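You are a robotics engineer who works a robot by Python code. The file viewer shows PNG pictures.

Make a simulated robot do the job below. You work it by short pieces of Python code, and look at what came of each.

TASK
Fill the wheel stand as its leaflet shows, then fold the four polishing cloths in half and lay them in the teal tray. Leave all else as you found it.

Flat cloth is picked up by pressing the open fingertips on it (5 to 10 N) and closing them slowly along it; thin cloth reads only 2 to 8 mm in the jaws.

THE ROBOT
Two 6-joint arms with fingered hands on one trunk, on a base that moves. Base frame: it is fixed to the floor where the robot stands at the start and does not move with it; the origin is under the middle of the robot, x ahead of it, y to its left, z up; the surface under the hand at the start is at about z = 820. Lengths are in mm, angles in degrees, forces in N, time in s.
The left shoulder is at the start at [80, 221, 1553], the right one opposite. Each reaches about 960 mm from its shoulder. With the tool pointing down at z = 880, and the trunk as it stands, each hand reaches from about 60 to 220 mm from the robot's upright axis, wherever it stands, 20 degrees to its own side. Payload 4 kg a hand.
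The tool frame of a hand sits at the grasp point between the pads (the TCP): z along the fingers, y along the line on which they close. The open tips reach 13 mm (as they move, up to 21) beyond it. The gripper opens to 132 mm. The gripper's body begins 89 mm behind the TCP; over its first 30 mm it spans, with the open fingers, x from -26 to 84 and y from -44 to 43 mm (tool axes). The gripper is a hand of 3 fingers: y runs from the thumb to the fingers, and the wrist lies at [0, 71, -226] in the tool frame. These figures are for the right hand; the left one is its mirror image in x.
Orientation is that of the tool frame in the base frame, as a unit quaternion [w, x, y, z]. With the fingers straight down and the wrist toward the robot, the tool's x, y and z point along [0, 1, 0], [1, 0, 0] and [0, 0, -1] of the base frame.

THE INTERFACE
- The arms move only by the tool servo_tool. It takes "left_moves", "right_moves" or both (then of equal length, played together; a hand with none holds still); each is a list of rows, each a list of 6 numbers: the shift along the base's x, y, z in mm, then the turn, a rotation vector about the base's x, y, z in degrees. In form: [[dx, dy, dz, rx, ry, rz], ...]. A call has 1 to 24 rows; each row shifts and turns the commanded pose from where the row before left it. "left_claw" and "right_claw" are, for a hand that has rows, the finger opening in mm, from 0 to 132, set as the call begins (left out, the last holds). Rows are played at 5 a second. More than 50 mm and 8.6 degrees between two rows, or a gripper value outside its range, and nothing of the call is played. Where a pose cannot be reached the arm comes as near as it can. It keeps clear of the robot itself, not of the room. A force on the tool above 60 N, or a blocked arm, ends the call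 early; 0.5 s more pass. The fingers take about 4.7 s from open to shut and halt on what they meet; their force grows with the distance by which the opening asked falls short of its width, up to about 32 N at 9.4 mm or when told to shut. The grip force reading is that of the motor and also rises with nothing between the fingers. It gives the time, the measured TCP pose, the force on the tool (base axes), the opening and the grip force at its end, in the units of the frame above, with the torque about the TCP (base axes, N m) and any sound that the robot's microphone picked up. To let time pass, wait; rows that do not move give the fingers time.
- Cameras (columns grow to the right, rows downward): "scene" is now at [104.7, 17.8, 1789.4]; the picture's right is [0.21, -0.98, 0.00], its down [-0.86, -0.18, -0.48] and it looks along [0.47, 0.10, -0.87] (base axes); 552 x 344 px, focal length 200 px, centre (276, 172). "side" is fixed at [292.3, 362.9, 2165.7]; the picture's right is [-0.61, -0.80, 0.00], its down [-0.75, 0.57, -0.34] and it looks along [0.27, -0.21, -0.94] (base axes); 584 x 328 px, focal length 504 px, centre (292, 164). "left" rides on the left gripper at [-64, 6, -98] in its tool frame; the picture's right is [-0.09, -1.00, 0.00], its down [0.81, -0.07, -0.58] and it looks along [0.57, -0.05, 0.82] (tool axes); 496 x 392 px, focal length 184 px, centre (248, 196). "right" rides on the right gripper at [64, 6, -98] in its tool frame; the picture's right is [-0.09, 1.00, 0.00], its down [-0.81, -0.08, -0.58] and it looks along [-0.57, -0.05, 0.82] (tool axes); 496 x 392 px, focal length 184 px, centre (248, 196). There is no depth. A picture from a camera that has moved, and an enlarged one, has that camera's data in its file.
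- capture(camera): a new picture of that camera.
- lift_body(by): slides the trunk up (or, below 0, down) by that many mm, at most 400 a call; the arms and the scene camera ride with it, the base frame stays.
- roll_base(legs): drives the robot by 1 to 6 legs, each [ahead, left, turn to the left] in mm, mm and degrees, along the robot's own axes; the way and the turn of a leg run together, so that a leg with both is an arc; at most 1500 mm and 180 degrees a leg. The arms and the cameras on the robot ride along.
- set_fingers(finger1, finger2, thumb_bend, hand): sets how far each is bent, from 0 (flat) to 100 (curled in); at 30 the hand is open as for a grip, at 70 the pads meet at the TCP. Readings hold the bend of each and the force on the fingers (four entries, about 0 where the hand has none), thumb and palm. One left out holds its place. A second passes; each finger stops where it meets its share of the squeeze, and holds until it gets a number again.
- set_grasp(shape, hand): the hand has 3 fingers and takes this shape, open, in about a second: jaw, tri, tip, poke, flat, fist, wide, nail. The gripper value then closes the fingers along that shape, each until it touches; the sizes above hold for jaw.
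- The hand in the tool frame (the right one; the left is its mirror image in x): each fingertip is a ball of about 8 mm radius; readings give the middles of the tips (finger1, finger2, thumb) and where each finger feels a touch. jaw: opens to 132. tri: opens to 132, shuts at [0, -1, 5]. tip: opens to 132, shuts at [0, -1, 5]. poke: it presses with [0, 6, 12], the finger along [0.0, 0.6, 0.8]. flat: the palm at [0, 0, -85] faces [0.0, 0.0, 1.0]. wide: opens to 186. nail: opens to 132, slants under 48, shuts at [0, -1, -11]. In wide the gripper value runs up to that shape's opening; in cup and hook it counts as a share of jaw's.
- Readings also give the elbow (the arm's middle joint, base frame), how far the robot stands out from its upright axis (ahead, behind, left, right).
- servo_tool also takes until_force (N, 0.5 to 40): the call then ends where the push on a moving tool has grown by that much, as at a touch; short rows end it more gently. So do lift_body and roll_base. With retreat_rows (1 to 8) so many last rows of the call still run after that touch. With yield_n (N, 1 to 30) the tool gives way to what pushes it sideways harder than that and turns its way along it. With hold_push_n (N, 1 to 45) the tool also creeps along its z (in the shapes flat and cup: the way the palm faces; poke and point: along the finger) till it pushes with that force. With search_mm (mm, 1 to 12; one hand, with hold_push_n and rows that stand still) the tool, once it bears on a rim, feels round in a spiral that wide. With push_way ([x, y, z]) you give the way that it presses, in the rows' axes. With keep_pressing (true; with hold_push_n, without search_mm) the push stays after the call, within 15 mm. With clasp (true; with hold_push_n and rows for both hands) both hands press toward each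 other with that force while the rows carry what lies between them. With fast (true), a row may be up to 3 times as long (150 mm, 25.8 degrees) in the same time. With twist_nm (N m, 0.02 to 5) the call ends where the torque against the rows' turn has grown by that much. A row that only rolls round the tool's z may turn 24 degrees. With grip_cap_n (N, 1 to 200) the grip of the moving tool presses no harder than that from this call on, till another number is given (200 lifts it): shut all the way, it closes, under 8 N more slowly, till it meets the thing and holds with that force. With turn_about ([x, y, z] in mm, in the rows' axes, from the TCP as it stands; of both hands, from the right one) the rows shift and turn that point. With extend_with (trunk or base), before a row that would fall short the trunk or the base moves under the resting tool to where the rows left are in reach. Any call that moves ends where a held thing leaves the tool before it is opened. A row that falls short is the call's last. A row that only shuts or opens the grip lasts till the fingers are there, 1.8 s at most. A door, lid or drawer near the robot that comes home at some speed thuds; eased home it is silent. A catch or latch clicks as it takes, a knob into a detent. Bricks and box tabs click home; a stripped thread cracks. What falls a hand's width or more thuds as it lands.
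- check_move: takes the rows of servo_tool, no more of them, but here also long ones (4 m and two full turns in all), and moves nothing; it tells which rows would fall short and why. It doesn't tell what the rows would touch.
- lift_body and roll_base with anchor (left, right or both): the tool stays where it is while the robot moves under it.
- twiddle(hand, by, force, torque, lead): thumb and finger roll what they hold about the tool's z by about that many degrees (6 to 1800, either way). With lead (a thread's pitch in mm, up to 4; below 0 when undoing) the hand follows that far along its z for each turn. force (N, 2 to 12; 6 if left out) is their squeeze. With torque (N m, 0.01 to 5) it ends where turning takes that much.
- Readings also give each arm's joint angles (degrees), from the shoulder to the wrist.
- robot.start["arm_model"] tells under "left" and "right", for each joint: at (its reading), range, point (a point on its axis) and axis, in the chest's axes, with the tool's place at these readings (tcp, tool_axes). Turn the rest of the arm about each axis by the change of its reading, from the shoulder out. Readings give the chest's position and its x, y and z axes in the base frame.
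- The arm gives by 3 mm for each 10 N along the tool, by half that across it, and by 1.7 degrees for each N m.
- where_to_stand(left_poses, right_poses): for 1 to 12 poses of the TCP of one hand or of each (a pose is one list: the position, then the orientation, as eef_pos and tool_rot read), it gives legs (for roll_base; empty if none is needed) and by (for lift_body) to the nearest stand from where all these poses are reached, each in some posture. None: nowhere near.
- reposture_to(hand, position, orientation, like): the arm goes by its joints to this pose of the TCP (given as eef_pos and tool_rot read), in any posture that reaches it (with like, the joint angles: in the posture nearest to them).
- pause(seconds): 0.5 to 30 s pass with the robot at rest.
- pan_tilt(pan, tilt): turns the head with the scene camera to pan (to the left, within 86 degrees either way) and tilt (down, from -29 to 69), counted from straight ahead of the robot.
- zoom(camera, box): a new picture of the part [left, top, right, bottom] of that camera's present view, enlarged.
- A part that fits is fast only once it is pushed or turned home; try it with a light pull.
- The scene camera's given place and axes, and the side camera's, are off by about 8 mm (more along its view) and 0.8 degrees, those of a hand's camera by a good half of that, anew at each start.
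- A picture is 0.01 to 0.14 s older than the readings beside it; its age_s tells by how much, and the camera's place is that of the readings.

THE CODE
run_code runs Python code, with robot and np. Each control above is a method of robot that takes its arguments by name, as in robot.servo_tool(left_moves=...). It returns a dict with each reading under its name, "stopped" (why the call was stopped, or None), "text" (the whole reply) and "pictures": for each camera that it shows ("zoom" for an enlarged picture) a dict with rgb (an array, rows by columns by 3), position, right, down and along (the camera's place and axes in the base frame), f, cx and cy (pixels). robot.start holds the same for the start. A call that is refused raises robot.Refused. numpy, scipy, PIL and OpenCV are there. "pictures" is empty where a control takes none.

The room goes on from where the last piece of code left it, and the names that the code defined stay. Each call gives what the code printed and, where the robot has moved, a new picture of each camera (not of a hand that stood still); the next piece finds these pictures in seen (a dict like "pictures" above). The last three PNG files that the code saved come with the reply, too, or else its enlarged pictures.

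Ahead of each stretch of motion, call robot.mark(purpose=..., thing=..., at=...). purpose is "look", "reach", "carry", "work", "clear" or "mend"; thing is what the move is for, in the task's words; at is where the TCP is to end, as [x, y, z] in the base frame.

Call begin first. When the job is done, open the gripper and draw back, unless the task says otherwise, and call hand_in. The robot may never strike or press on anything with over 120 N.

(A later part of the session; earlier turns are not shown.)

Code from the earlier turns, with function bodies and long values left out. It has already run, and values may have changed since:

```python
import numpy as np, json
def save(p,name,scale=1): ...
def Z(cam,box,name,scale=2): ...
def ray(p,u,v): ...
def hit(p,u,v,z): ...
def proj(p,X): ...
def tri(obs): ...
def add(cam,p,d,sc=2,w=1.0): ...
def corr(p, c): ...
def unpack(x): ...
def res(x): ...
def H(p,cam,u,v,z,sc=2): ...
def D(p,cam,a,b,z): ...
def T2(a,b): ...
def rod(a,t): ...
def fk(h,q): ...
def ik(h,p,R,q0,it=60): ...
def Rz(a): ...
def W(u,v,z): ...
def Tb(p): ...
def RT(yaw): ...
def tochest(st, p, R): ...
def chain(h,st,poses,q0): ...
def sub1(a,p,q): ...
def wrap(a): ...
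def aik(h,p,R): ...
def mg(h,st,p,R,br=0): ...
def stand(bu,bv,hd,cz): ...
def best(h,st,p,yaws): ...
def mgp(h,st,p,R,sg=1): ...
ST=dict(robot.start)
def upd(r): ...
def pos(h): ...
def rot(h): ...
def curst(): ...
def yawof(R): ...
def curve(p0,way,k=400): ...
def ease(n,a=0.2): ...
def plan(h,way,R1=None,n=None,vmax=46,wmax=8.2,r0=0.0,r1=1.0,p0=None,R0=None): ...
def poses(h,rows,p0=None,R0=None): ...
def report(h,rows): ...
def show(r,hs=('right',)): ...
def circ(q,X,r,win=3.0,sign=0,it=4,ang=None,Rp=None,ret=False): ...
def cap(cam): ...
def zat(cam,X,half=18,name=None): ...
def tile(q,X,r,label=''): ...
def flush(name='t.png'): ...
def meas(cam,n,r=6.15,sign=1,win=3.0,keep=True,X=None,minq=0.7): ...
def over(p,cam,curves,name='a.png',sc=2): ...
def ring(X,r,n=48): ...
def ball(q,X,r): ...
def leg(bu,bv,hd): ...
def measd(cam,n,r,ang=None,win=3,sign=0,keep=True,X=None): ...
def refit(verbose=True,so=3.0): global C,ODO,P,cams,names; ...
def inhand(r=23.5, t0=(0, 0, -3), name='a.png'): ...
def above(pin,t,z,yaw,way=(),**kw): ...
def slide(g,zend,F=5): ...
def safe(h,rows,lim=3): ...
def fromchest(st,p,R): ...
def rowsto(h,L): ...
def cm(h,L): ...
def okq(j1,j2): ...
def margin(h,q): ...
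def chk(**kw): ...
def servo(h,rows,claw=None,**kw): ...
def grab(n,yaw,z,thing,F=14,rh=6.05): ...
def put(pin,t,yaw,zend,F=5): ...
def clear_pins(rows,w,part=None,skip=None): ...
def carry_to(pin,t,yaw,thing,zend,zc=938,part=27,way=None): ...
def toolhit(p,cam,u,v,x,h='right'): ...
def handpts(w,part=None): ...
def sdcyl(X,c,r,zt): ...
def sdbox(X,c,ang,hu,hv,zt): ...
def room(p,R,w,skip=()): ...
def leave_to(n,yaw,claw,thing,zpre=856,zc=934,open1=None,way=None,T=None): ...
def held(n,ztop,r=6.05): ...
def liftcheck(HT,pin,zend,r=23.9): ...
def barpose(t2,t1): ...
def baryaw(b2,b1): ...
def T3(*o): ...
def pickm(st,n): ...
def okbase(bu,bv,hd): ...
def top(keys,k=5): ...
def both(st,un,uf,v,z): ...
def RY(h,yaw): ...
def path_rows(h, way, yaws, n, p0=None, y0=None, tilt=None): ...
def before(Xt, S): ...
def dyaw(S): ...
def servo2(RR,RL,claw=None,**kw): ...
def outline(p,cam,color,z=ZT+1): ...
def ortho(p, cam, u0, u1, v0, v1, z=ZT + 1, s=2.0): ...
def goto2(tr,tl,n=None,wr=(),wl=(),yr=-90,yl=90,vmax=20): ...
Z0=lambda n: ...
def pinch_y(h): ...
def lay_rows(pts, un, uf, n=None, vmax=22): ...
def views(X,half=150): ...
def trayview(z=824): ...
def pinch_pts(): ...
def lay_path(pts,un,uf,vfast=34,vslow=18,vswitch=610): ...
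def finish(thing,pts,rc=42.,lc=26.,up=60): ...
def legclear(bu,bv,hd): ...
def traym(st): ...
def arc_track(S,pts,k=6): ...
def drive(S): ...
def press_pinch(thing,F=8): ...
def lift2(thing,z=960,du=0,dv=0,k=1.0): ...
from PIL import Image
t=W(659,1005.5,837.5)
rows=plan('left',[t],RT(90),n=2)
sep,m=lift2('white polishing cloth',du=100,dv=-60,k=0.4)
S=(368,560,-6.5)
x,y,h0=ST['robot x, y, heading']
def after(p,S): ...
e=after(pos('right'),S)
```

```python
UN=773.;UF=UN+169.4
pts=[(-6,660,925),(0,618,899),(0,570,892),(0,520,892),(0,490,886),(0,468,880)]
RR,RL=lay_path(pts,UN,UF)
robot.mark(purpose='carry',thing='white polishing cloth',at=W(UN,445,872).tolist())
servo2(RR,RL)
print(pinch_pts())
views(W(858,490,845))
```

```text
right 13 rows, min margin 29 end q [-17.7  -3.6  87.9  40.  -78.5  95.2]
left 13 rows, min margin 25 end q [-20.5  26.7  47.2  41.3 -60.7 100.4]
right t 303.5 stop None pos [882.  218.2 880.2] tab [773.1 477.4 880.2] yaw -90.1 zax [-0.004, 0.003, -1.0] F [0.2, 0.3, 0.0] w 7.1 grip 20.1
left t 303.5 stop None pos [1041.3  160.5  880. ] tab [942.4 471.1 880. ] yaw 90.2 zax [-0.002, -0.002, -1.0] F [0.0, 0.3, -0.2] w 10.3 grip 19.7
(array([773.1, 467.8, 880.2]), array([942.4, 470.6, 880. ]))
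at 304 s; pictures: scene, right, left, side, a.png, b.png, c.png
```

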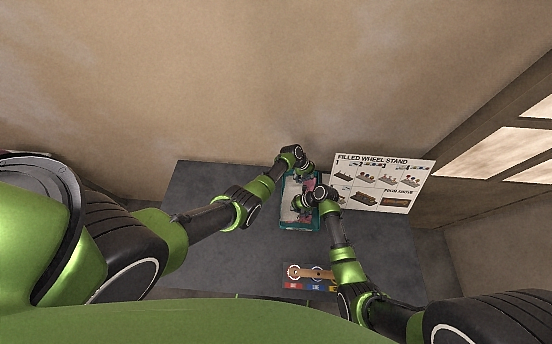

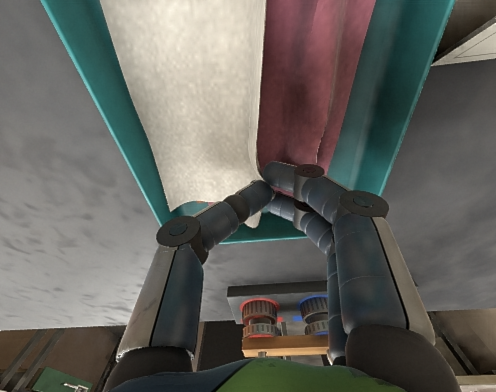

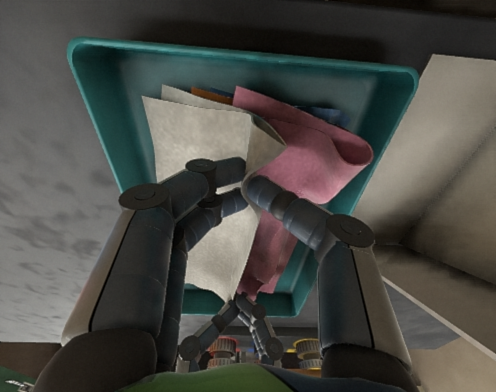

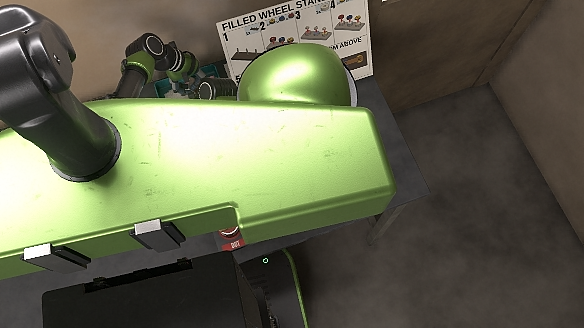

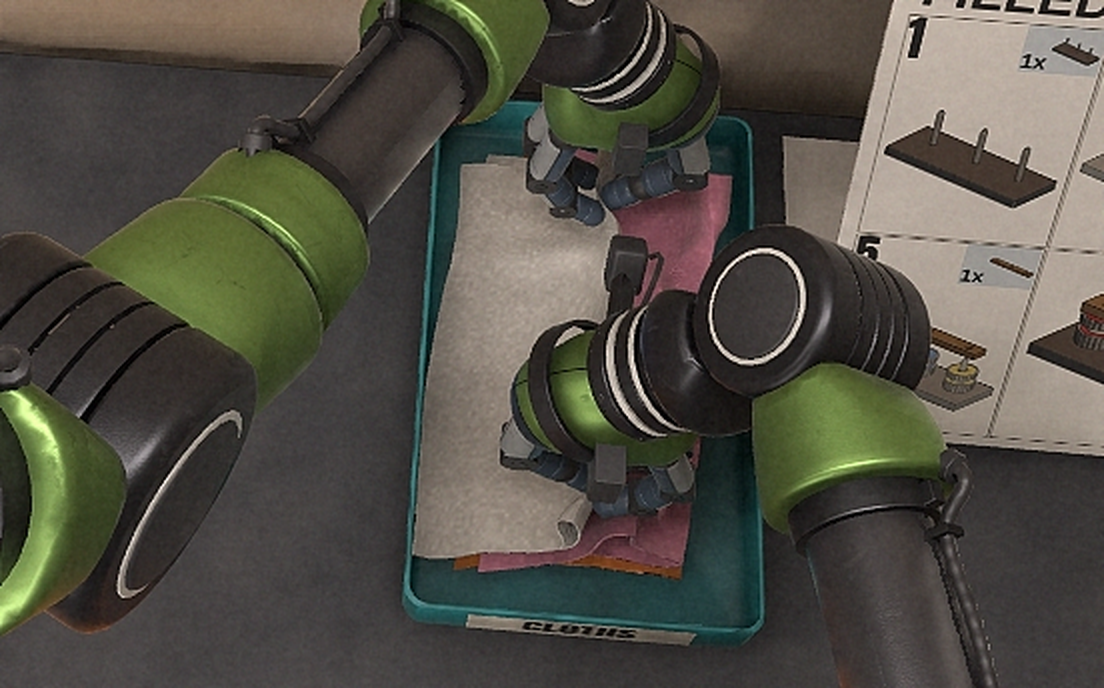

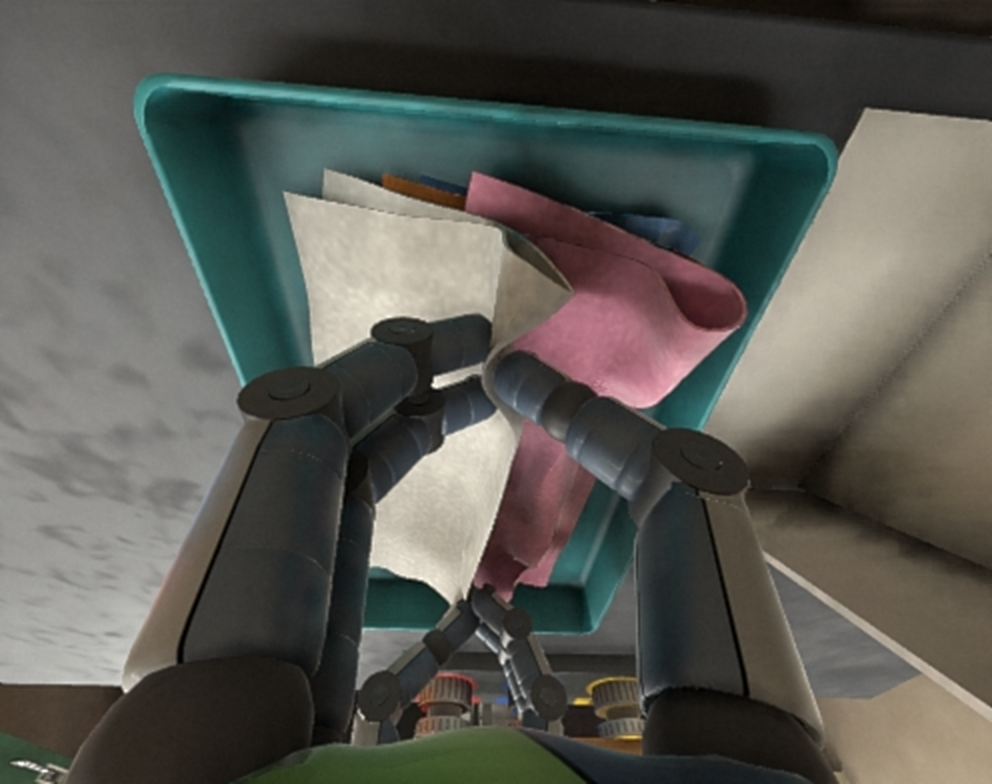

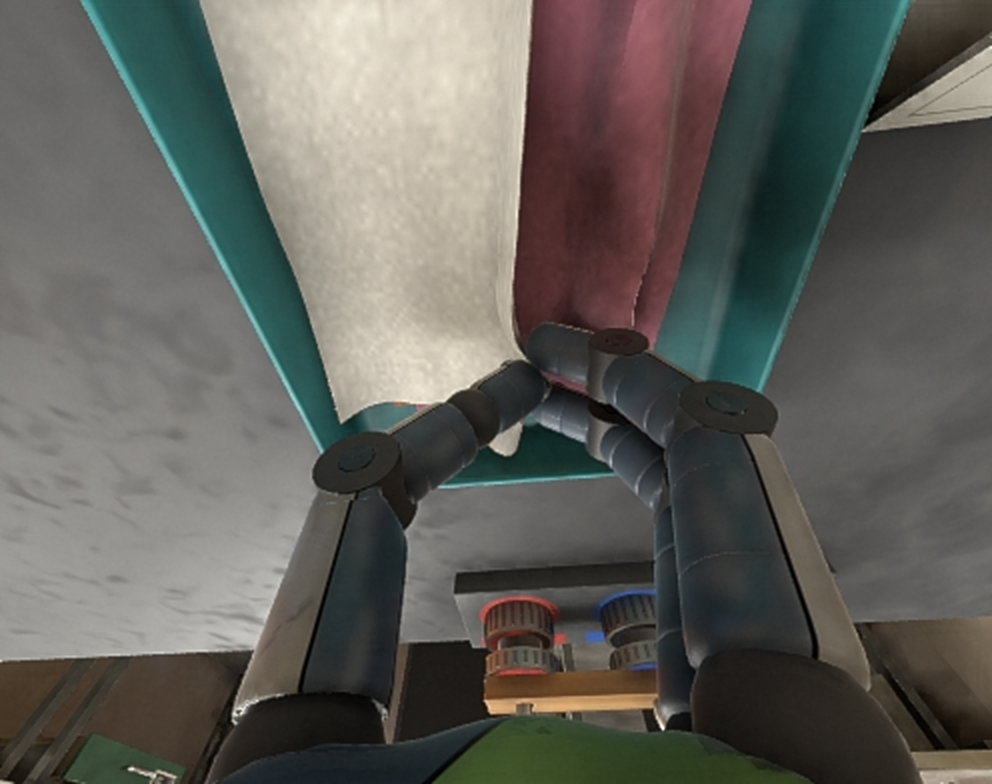

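```python
robot.mark(purpose='carry',thing='white polishing cloth',at=W(UN,448,868).tolist())
RR,RL=lay_rows([(0,452,874),(0,438,868)],UN+0.3,UF-0.3,vmax=11)
servo2(RR,RL)
print(pinch_pts())
views(W(858,480,845))
```

```text
right 4 rows, min margin 24 end q [-12.7  -3.9  86.2  40.4 -80.1  90. ]
left 4 rows, min margin 33 end q [-23.5  32.4  35.4  43.6 -54.3  97.8]
right t 304.9 stop None pos [873.  189.3 867.8] tab [773.3 447.1 867.8] yaw -90.0 zax [0.006, 0.001, -1.0] F [0.8, 0.0, 0.1] w 7.1 grip 19.3
left t 304.9 stop None pos [1031.2  129.9  867.7] tab [942.1 438.9 867.7] yaw 89.9 zax [0.002, 0.002, -1.0] F [-0.3, -0.1, 0.1] w 10.3 grip 20.2
(array([773.3, 437.5, 867.8]), array([942.1, 438.4, 867.7]))
at 305 s; pictures: scene, right, left, side, a.png, b.png, c.png
```

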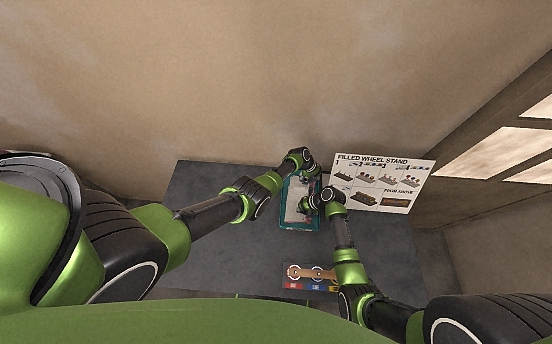

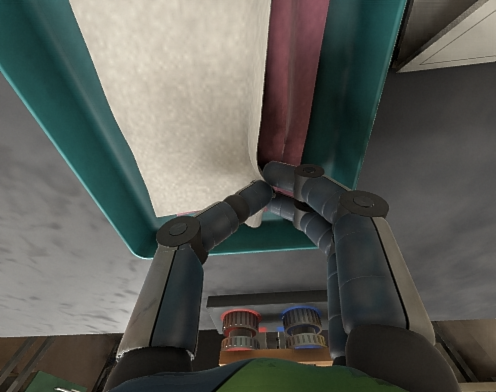

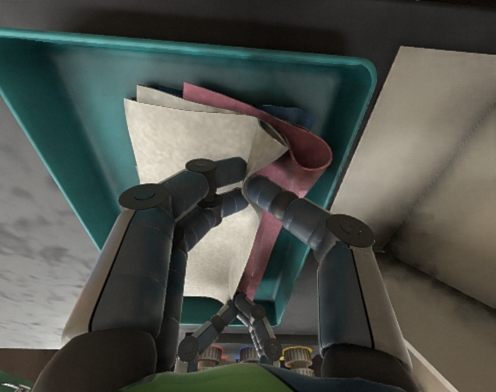

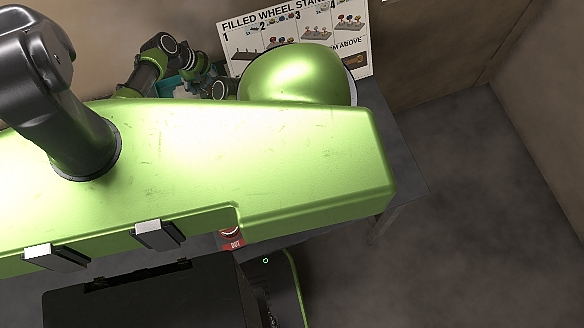

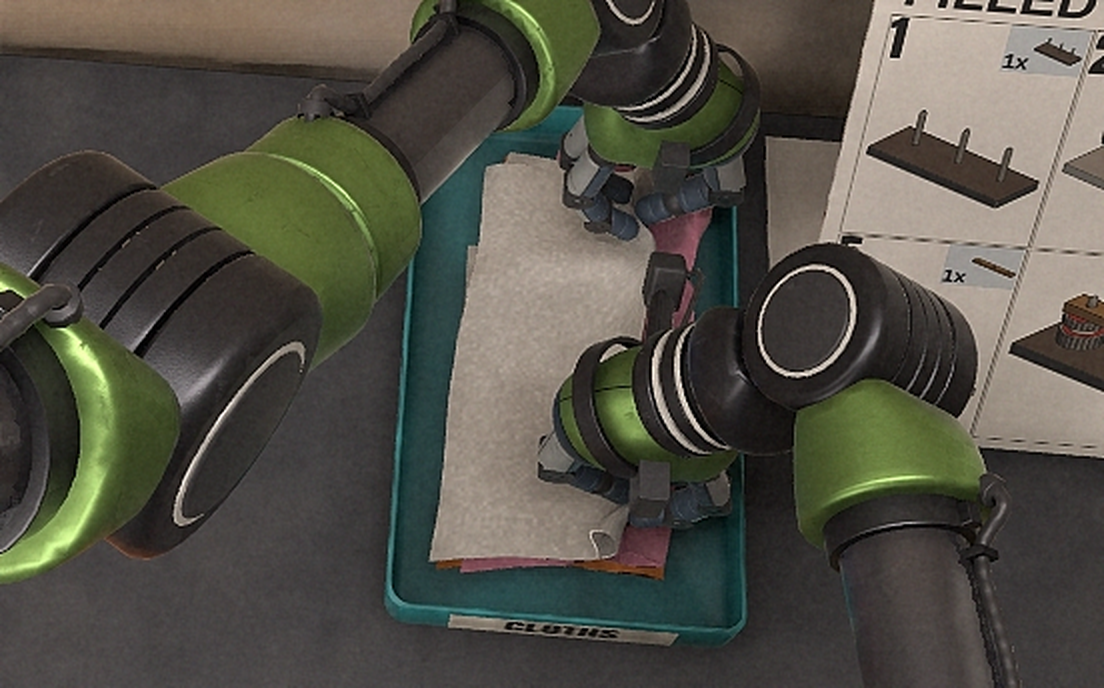

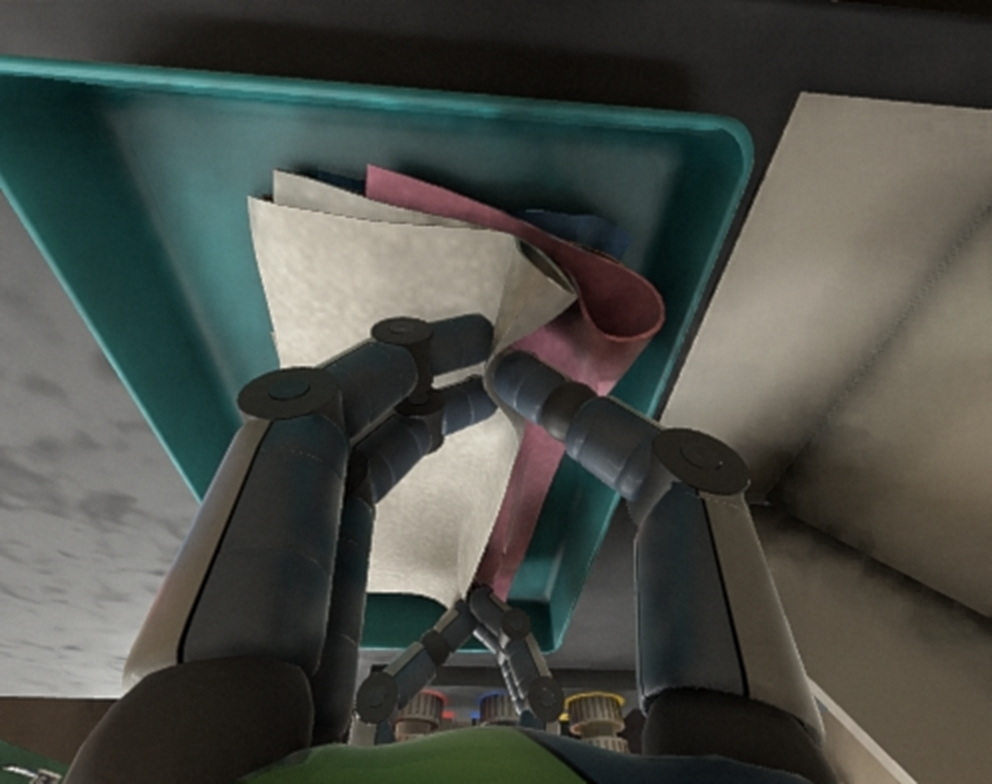

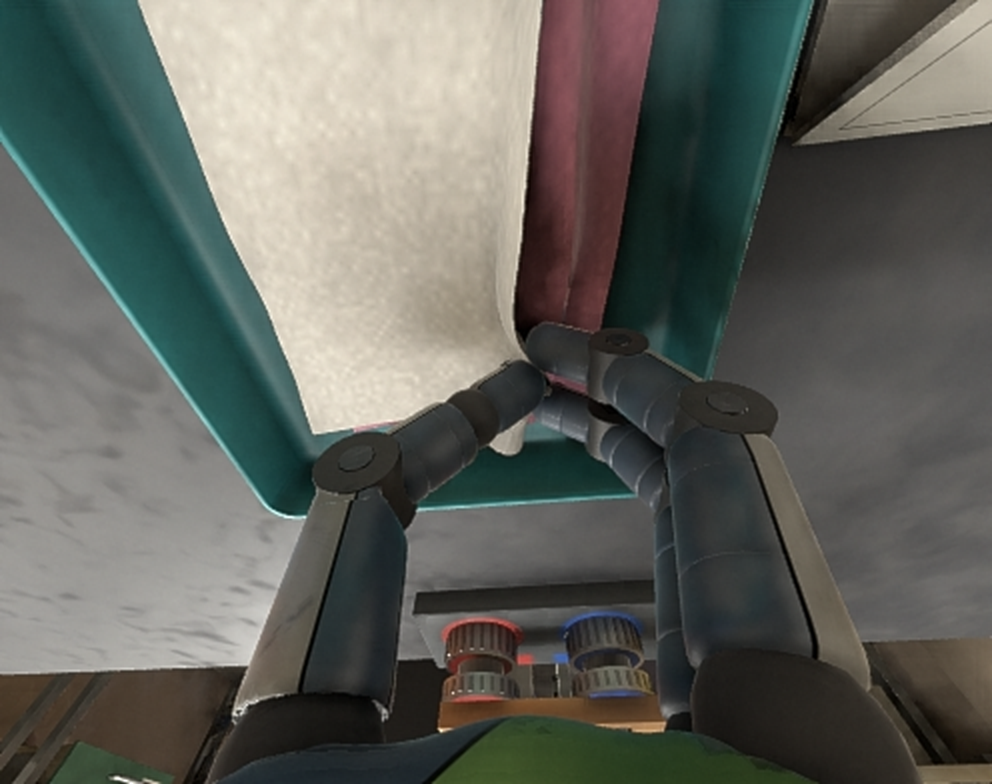

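```python
tr=pos('right')+[0,0,70];tl=pos('left')+[0,0,70]
robot.mark(purpose='clear',thing='white polishing cloth',at=tr.tolist())
servo2(Z0(2),Z0(2),right_claw=42.,left_claw=30.)
RR,RL=goto2(tr,tl,vmax=18);safe('right',RR);safe('left',RL,1);chk(right=RR,left=RL)
servo2(RR,RL)
views(W(858,470,835))
```

```text
right t 306.1 stop None pos [872.6 189.3 867.7] tab [773.  447.  867.7] yaw -90.0 zax [0.006, 0.001, -1.0] F [0.6, 0.2, 0.3] w 41.7 grip 0.1
left t 306.1 stop None pos [1031.1  130.   867.7] tab [942.  439.  867.7] yaw 89.9 zax [0.002, 0.002, -1.0] F [-0.3, -0.4, 0.3] w 29.7 grip 0.1
right 5 rows, min margin 24 end q [-12.8  -5.4  99.5  39.6 -89.1  97.7]
left 5 rows, min margin 38 end q [-23.5  26.1  58.3  37.4 -67.  110.2]
right t 307.9 stop None pos [873.2 189.4 938.2] tab [773.5 447.3 938.2] yaw -90.0 zax [-0.003, -0.004, -1.0] F [0.4, 0.7, -0.2] w 41.7 grip 0.1
left t 307.9 stop None pos [1031.4  130.7  937.9] tab [942.1 439.7 937.9] yaw 89.9 zax [0.002, -0.0, -1.0] F [-0.3, -0.6, -0.5] w 29.7 grip 0.0
at 308 s; pictures: scene, right, left, side, a.png, b.png, c.png
```

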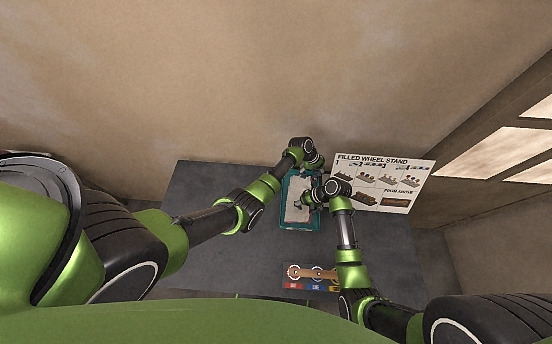

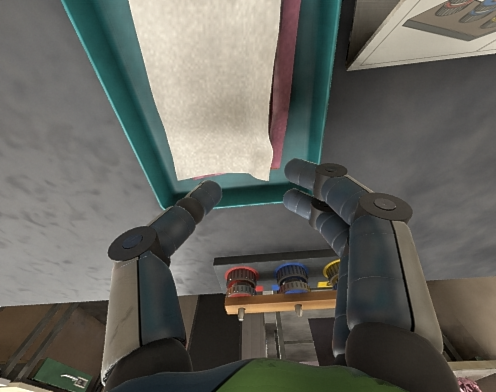

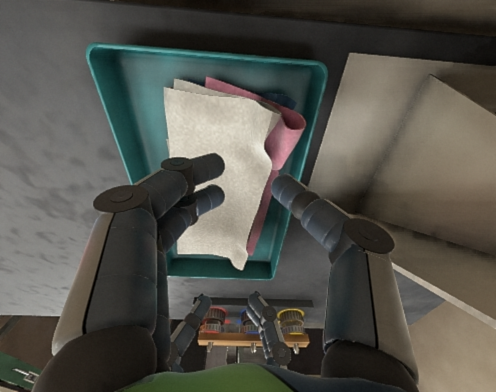

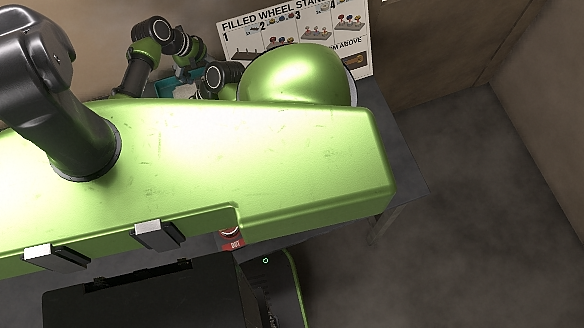

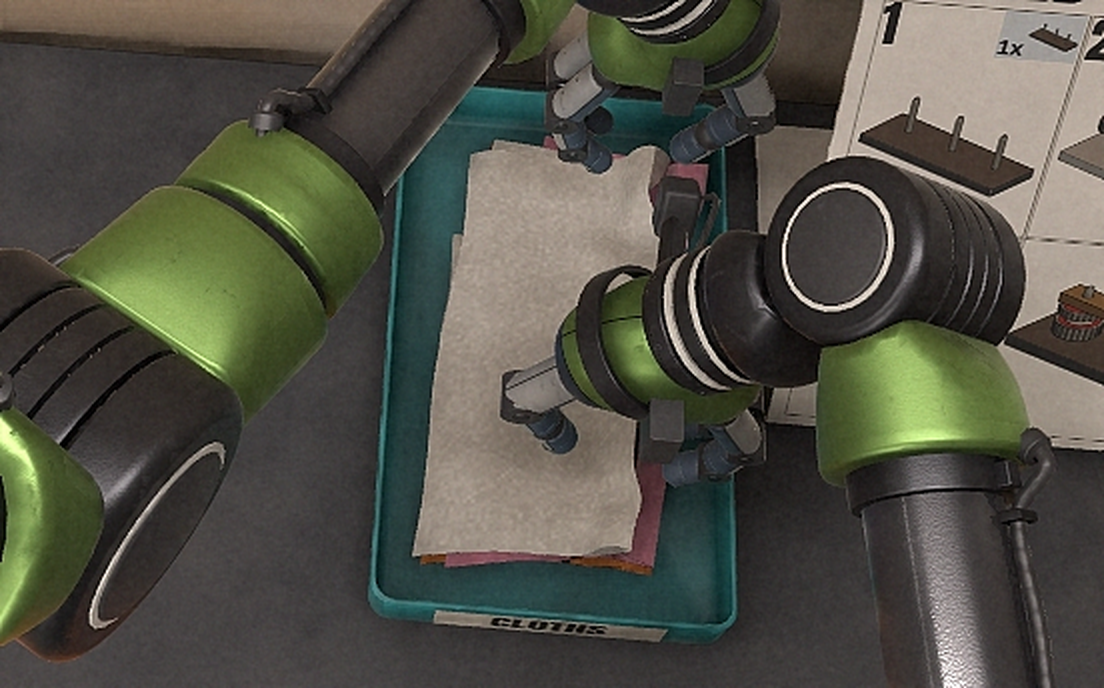

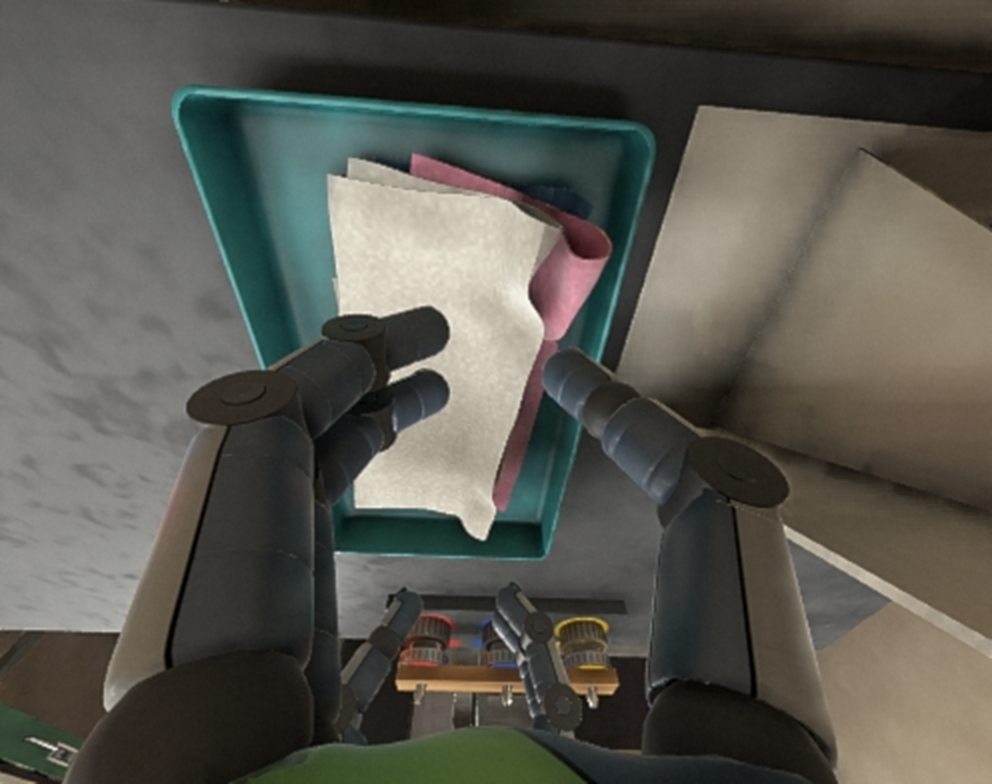

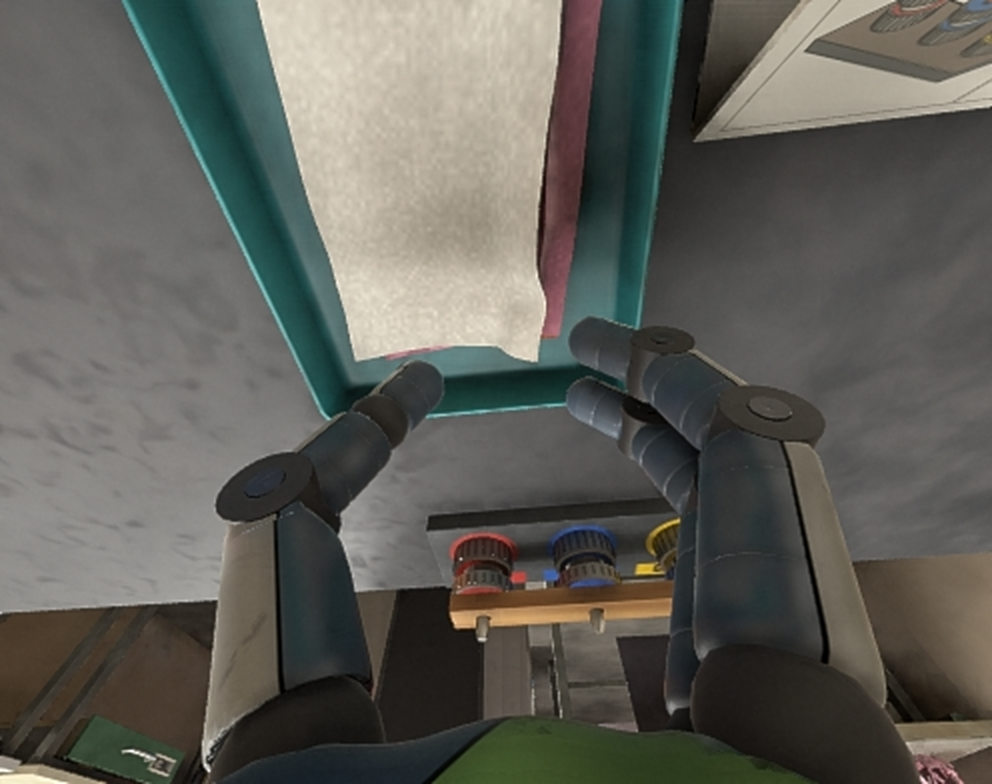

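```python
tr=W(660,380,1030);tl=W(760,690,1030)
RR,RL=goto2(tr,tl,wr=[W(730,435,985)],wl=[W(900,520,985)],vmax=40)
safe('right',RR);safe('left',RL,1);chk(right=RR,left=RL)
robot.mark(purpose='clear',thing='teal tray',at=tr.tolist())
servo2(RR,RL,claw=80)
trayview(838)
zat('scene',W(510,390,860),190,'c.png')
```

```text
right 10 rows, min margin 8 end q [   0.6  -22.   129.1   41.9 -107.5   96.2]
left 10 rows, min margin 12 end q [   3.2  -13.8  122.7   41.2 -102.5  104.8]
right t 310.3 stop None pos [ 745.1  160.5 1030.4] tab [ 660.4  380.6 1030.4] yaw -89.9 zax [0.004, -0.003, -1.0] F [-0.3, -0.2, 0.4] w 80.3 grip 0.2
left t 310.3 stop None pos [ 934.1  424.8 1030.8] tab [ 759.5  690.  1030.8] yaw 89.9 zax [0.004, -0.003, -1.0] F [-0.2, -0.9, 0.2] w 80.7 grip 0.0
at 310 s; pictures: scene, right, left, side, b.png, a.png, c.png
```

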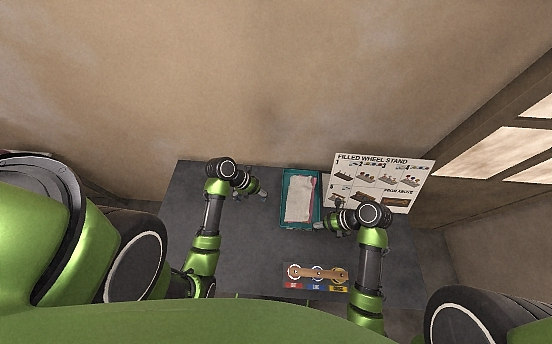

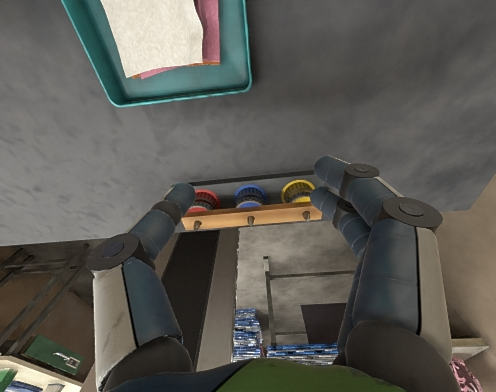

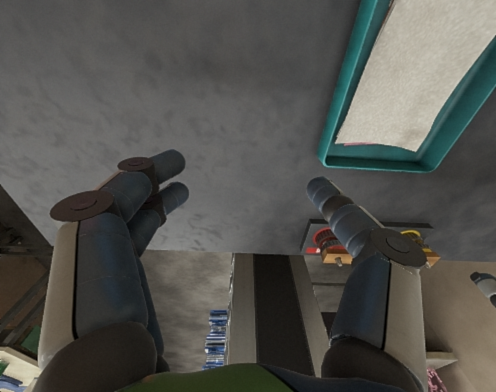

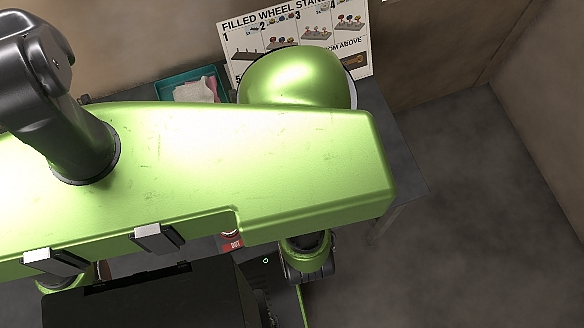

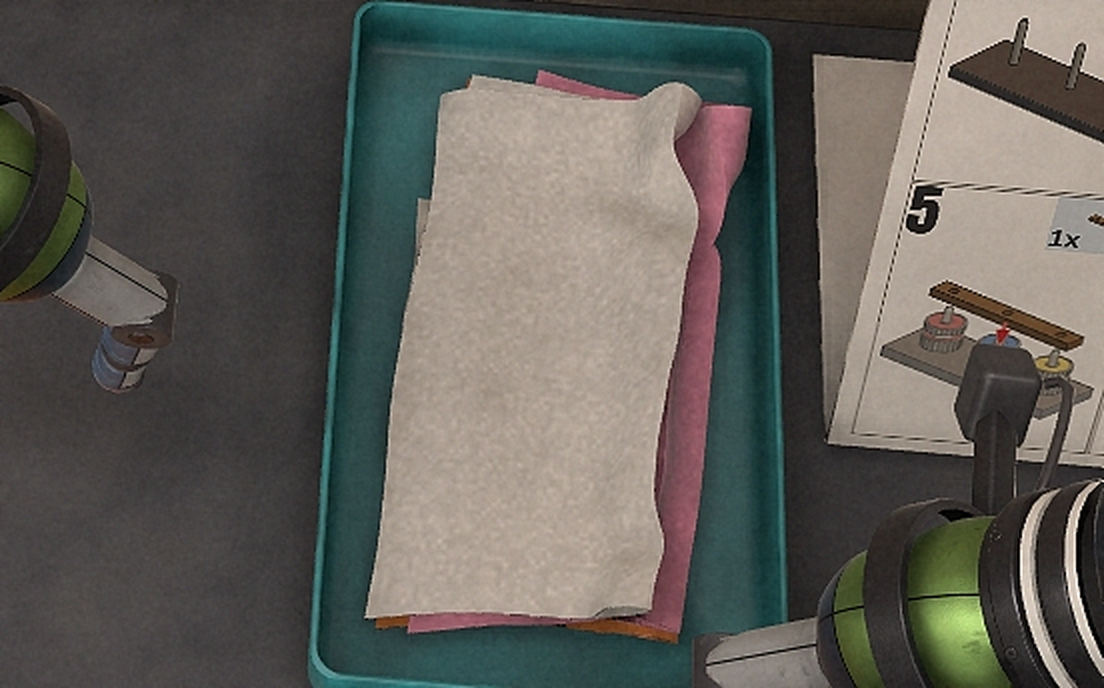

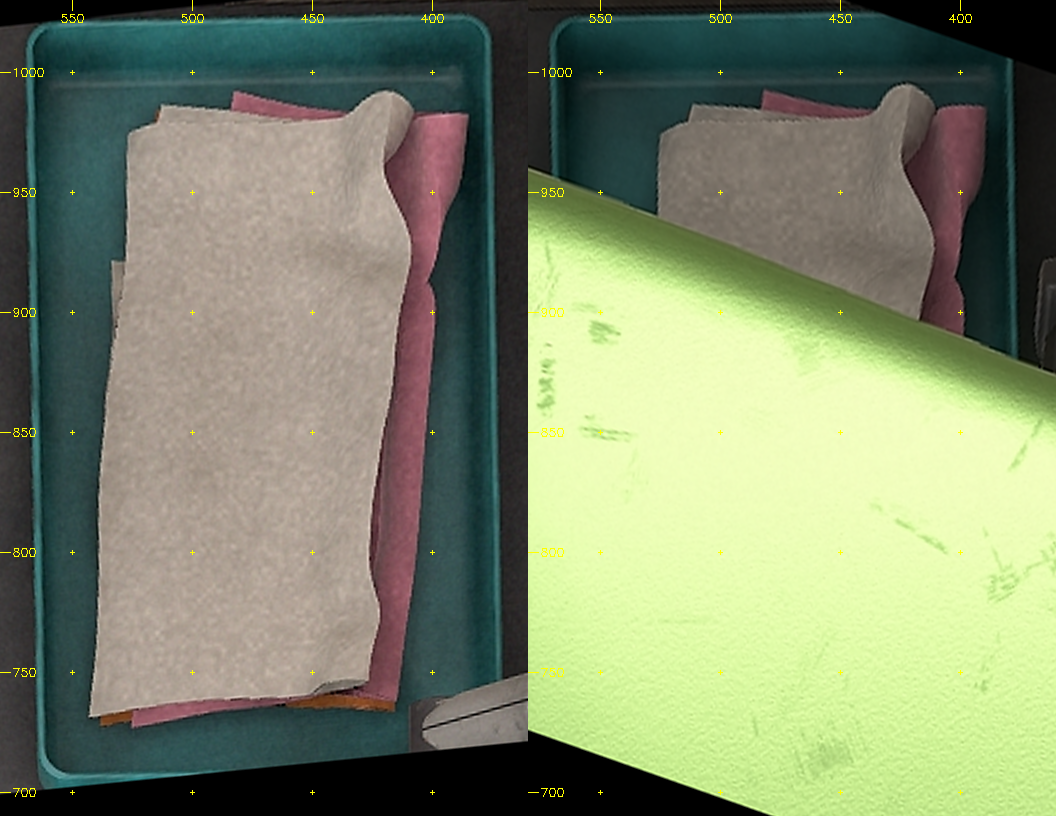

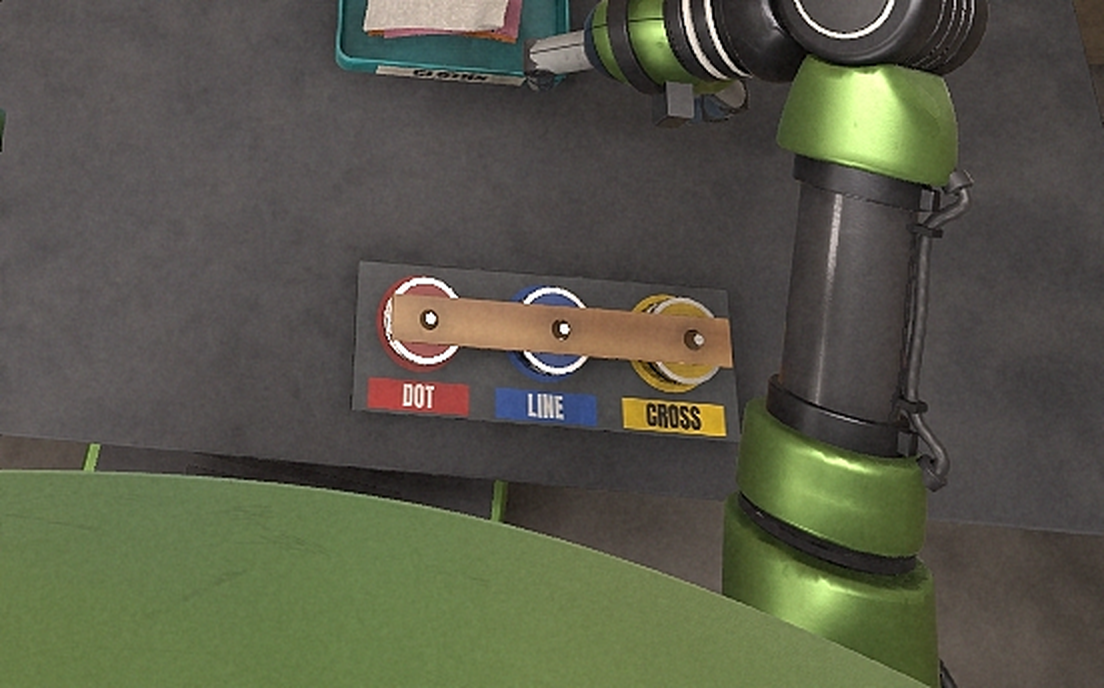

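```python
z1=robot.zoom(camera='scene',box=[320,145,440,220]);Image.fromarray(z1['pictures']['zoom']['rgb']).save('a.png')
z2=robot.zoom(camera='right',box=[170,160,340,250]);Image.fromarray(z2['pictures']['zoom']['rgb'][::-1,::-1]).save('b.png')
z3=robot.zoom(camera='left',box=[310,0,496,190]);Image.fromarray(z3['pictures']['zoom']['rgb']).save('c.png')
```

```text
at 310 s; pictures: a.png, b.png, c.png
```

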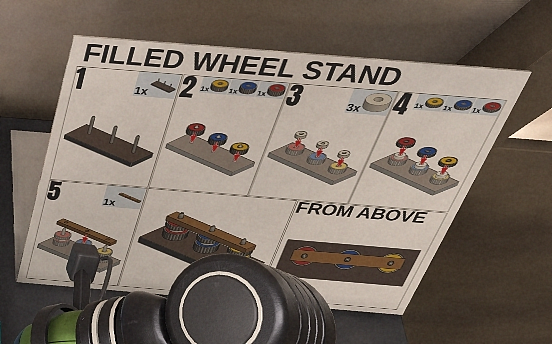

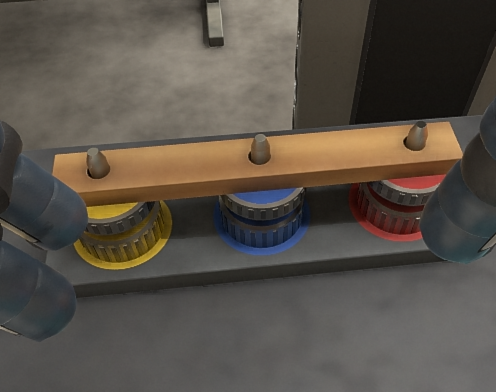

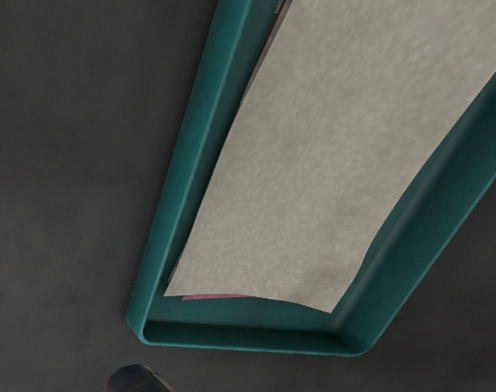

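Request:
hand_in()

```text
Handed in.
```

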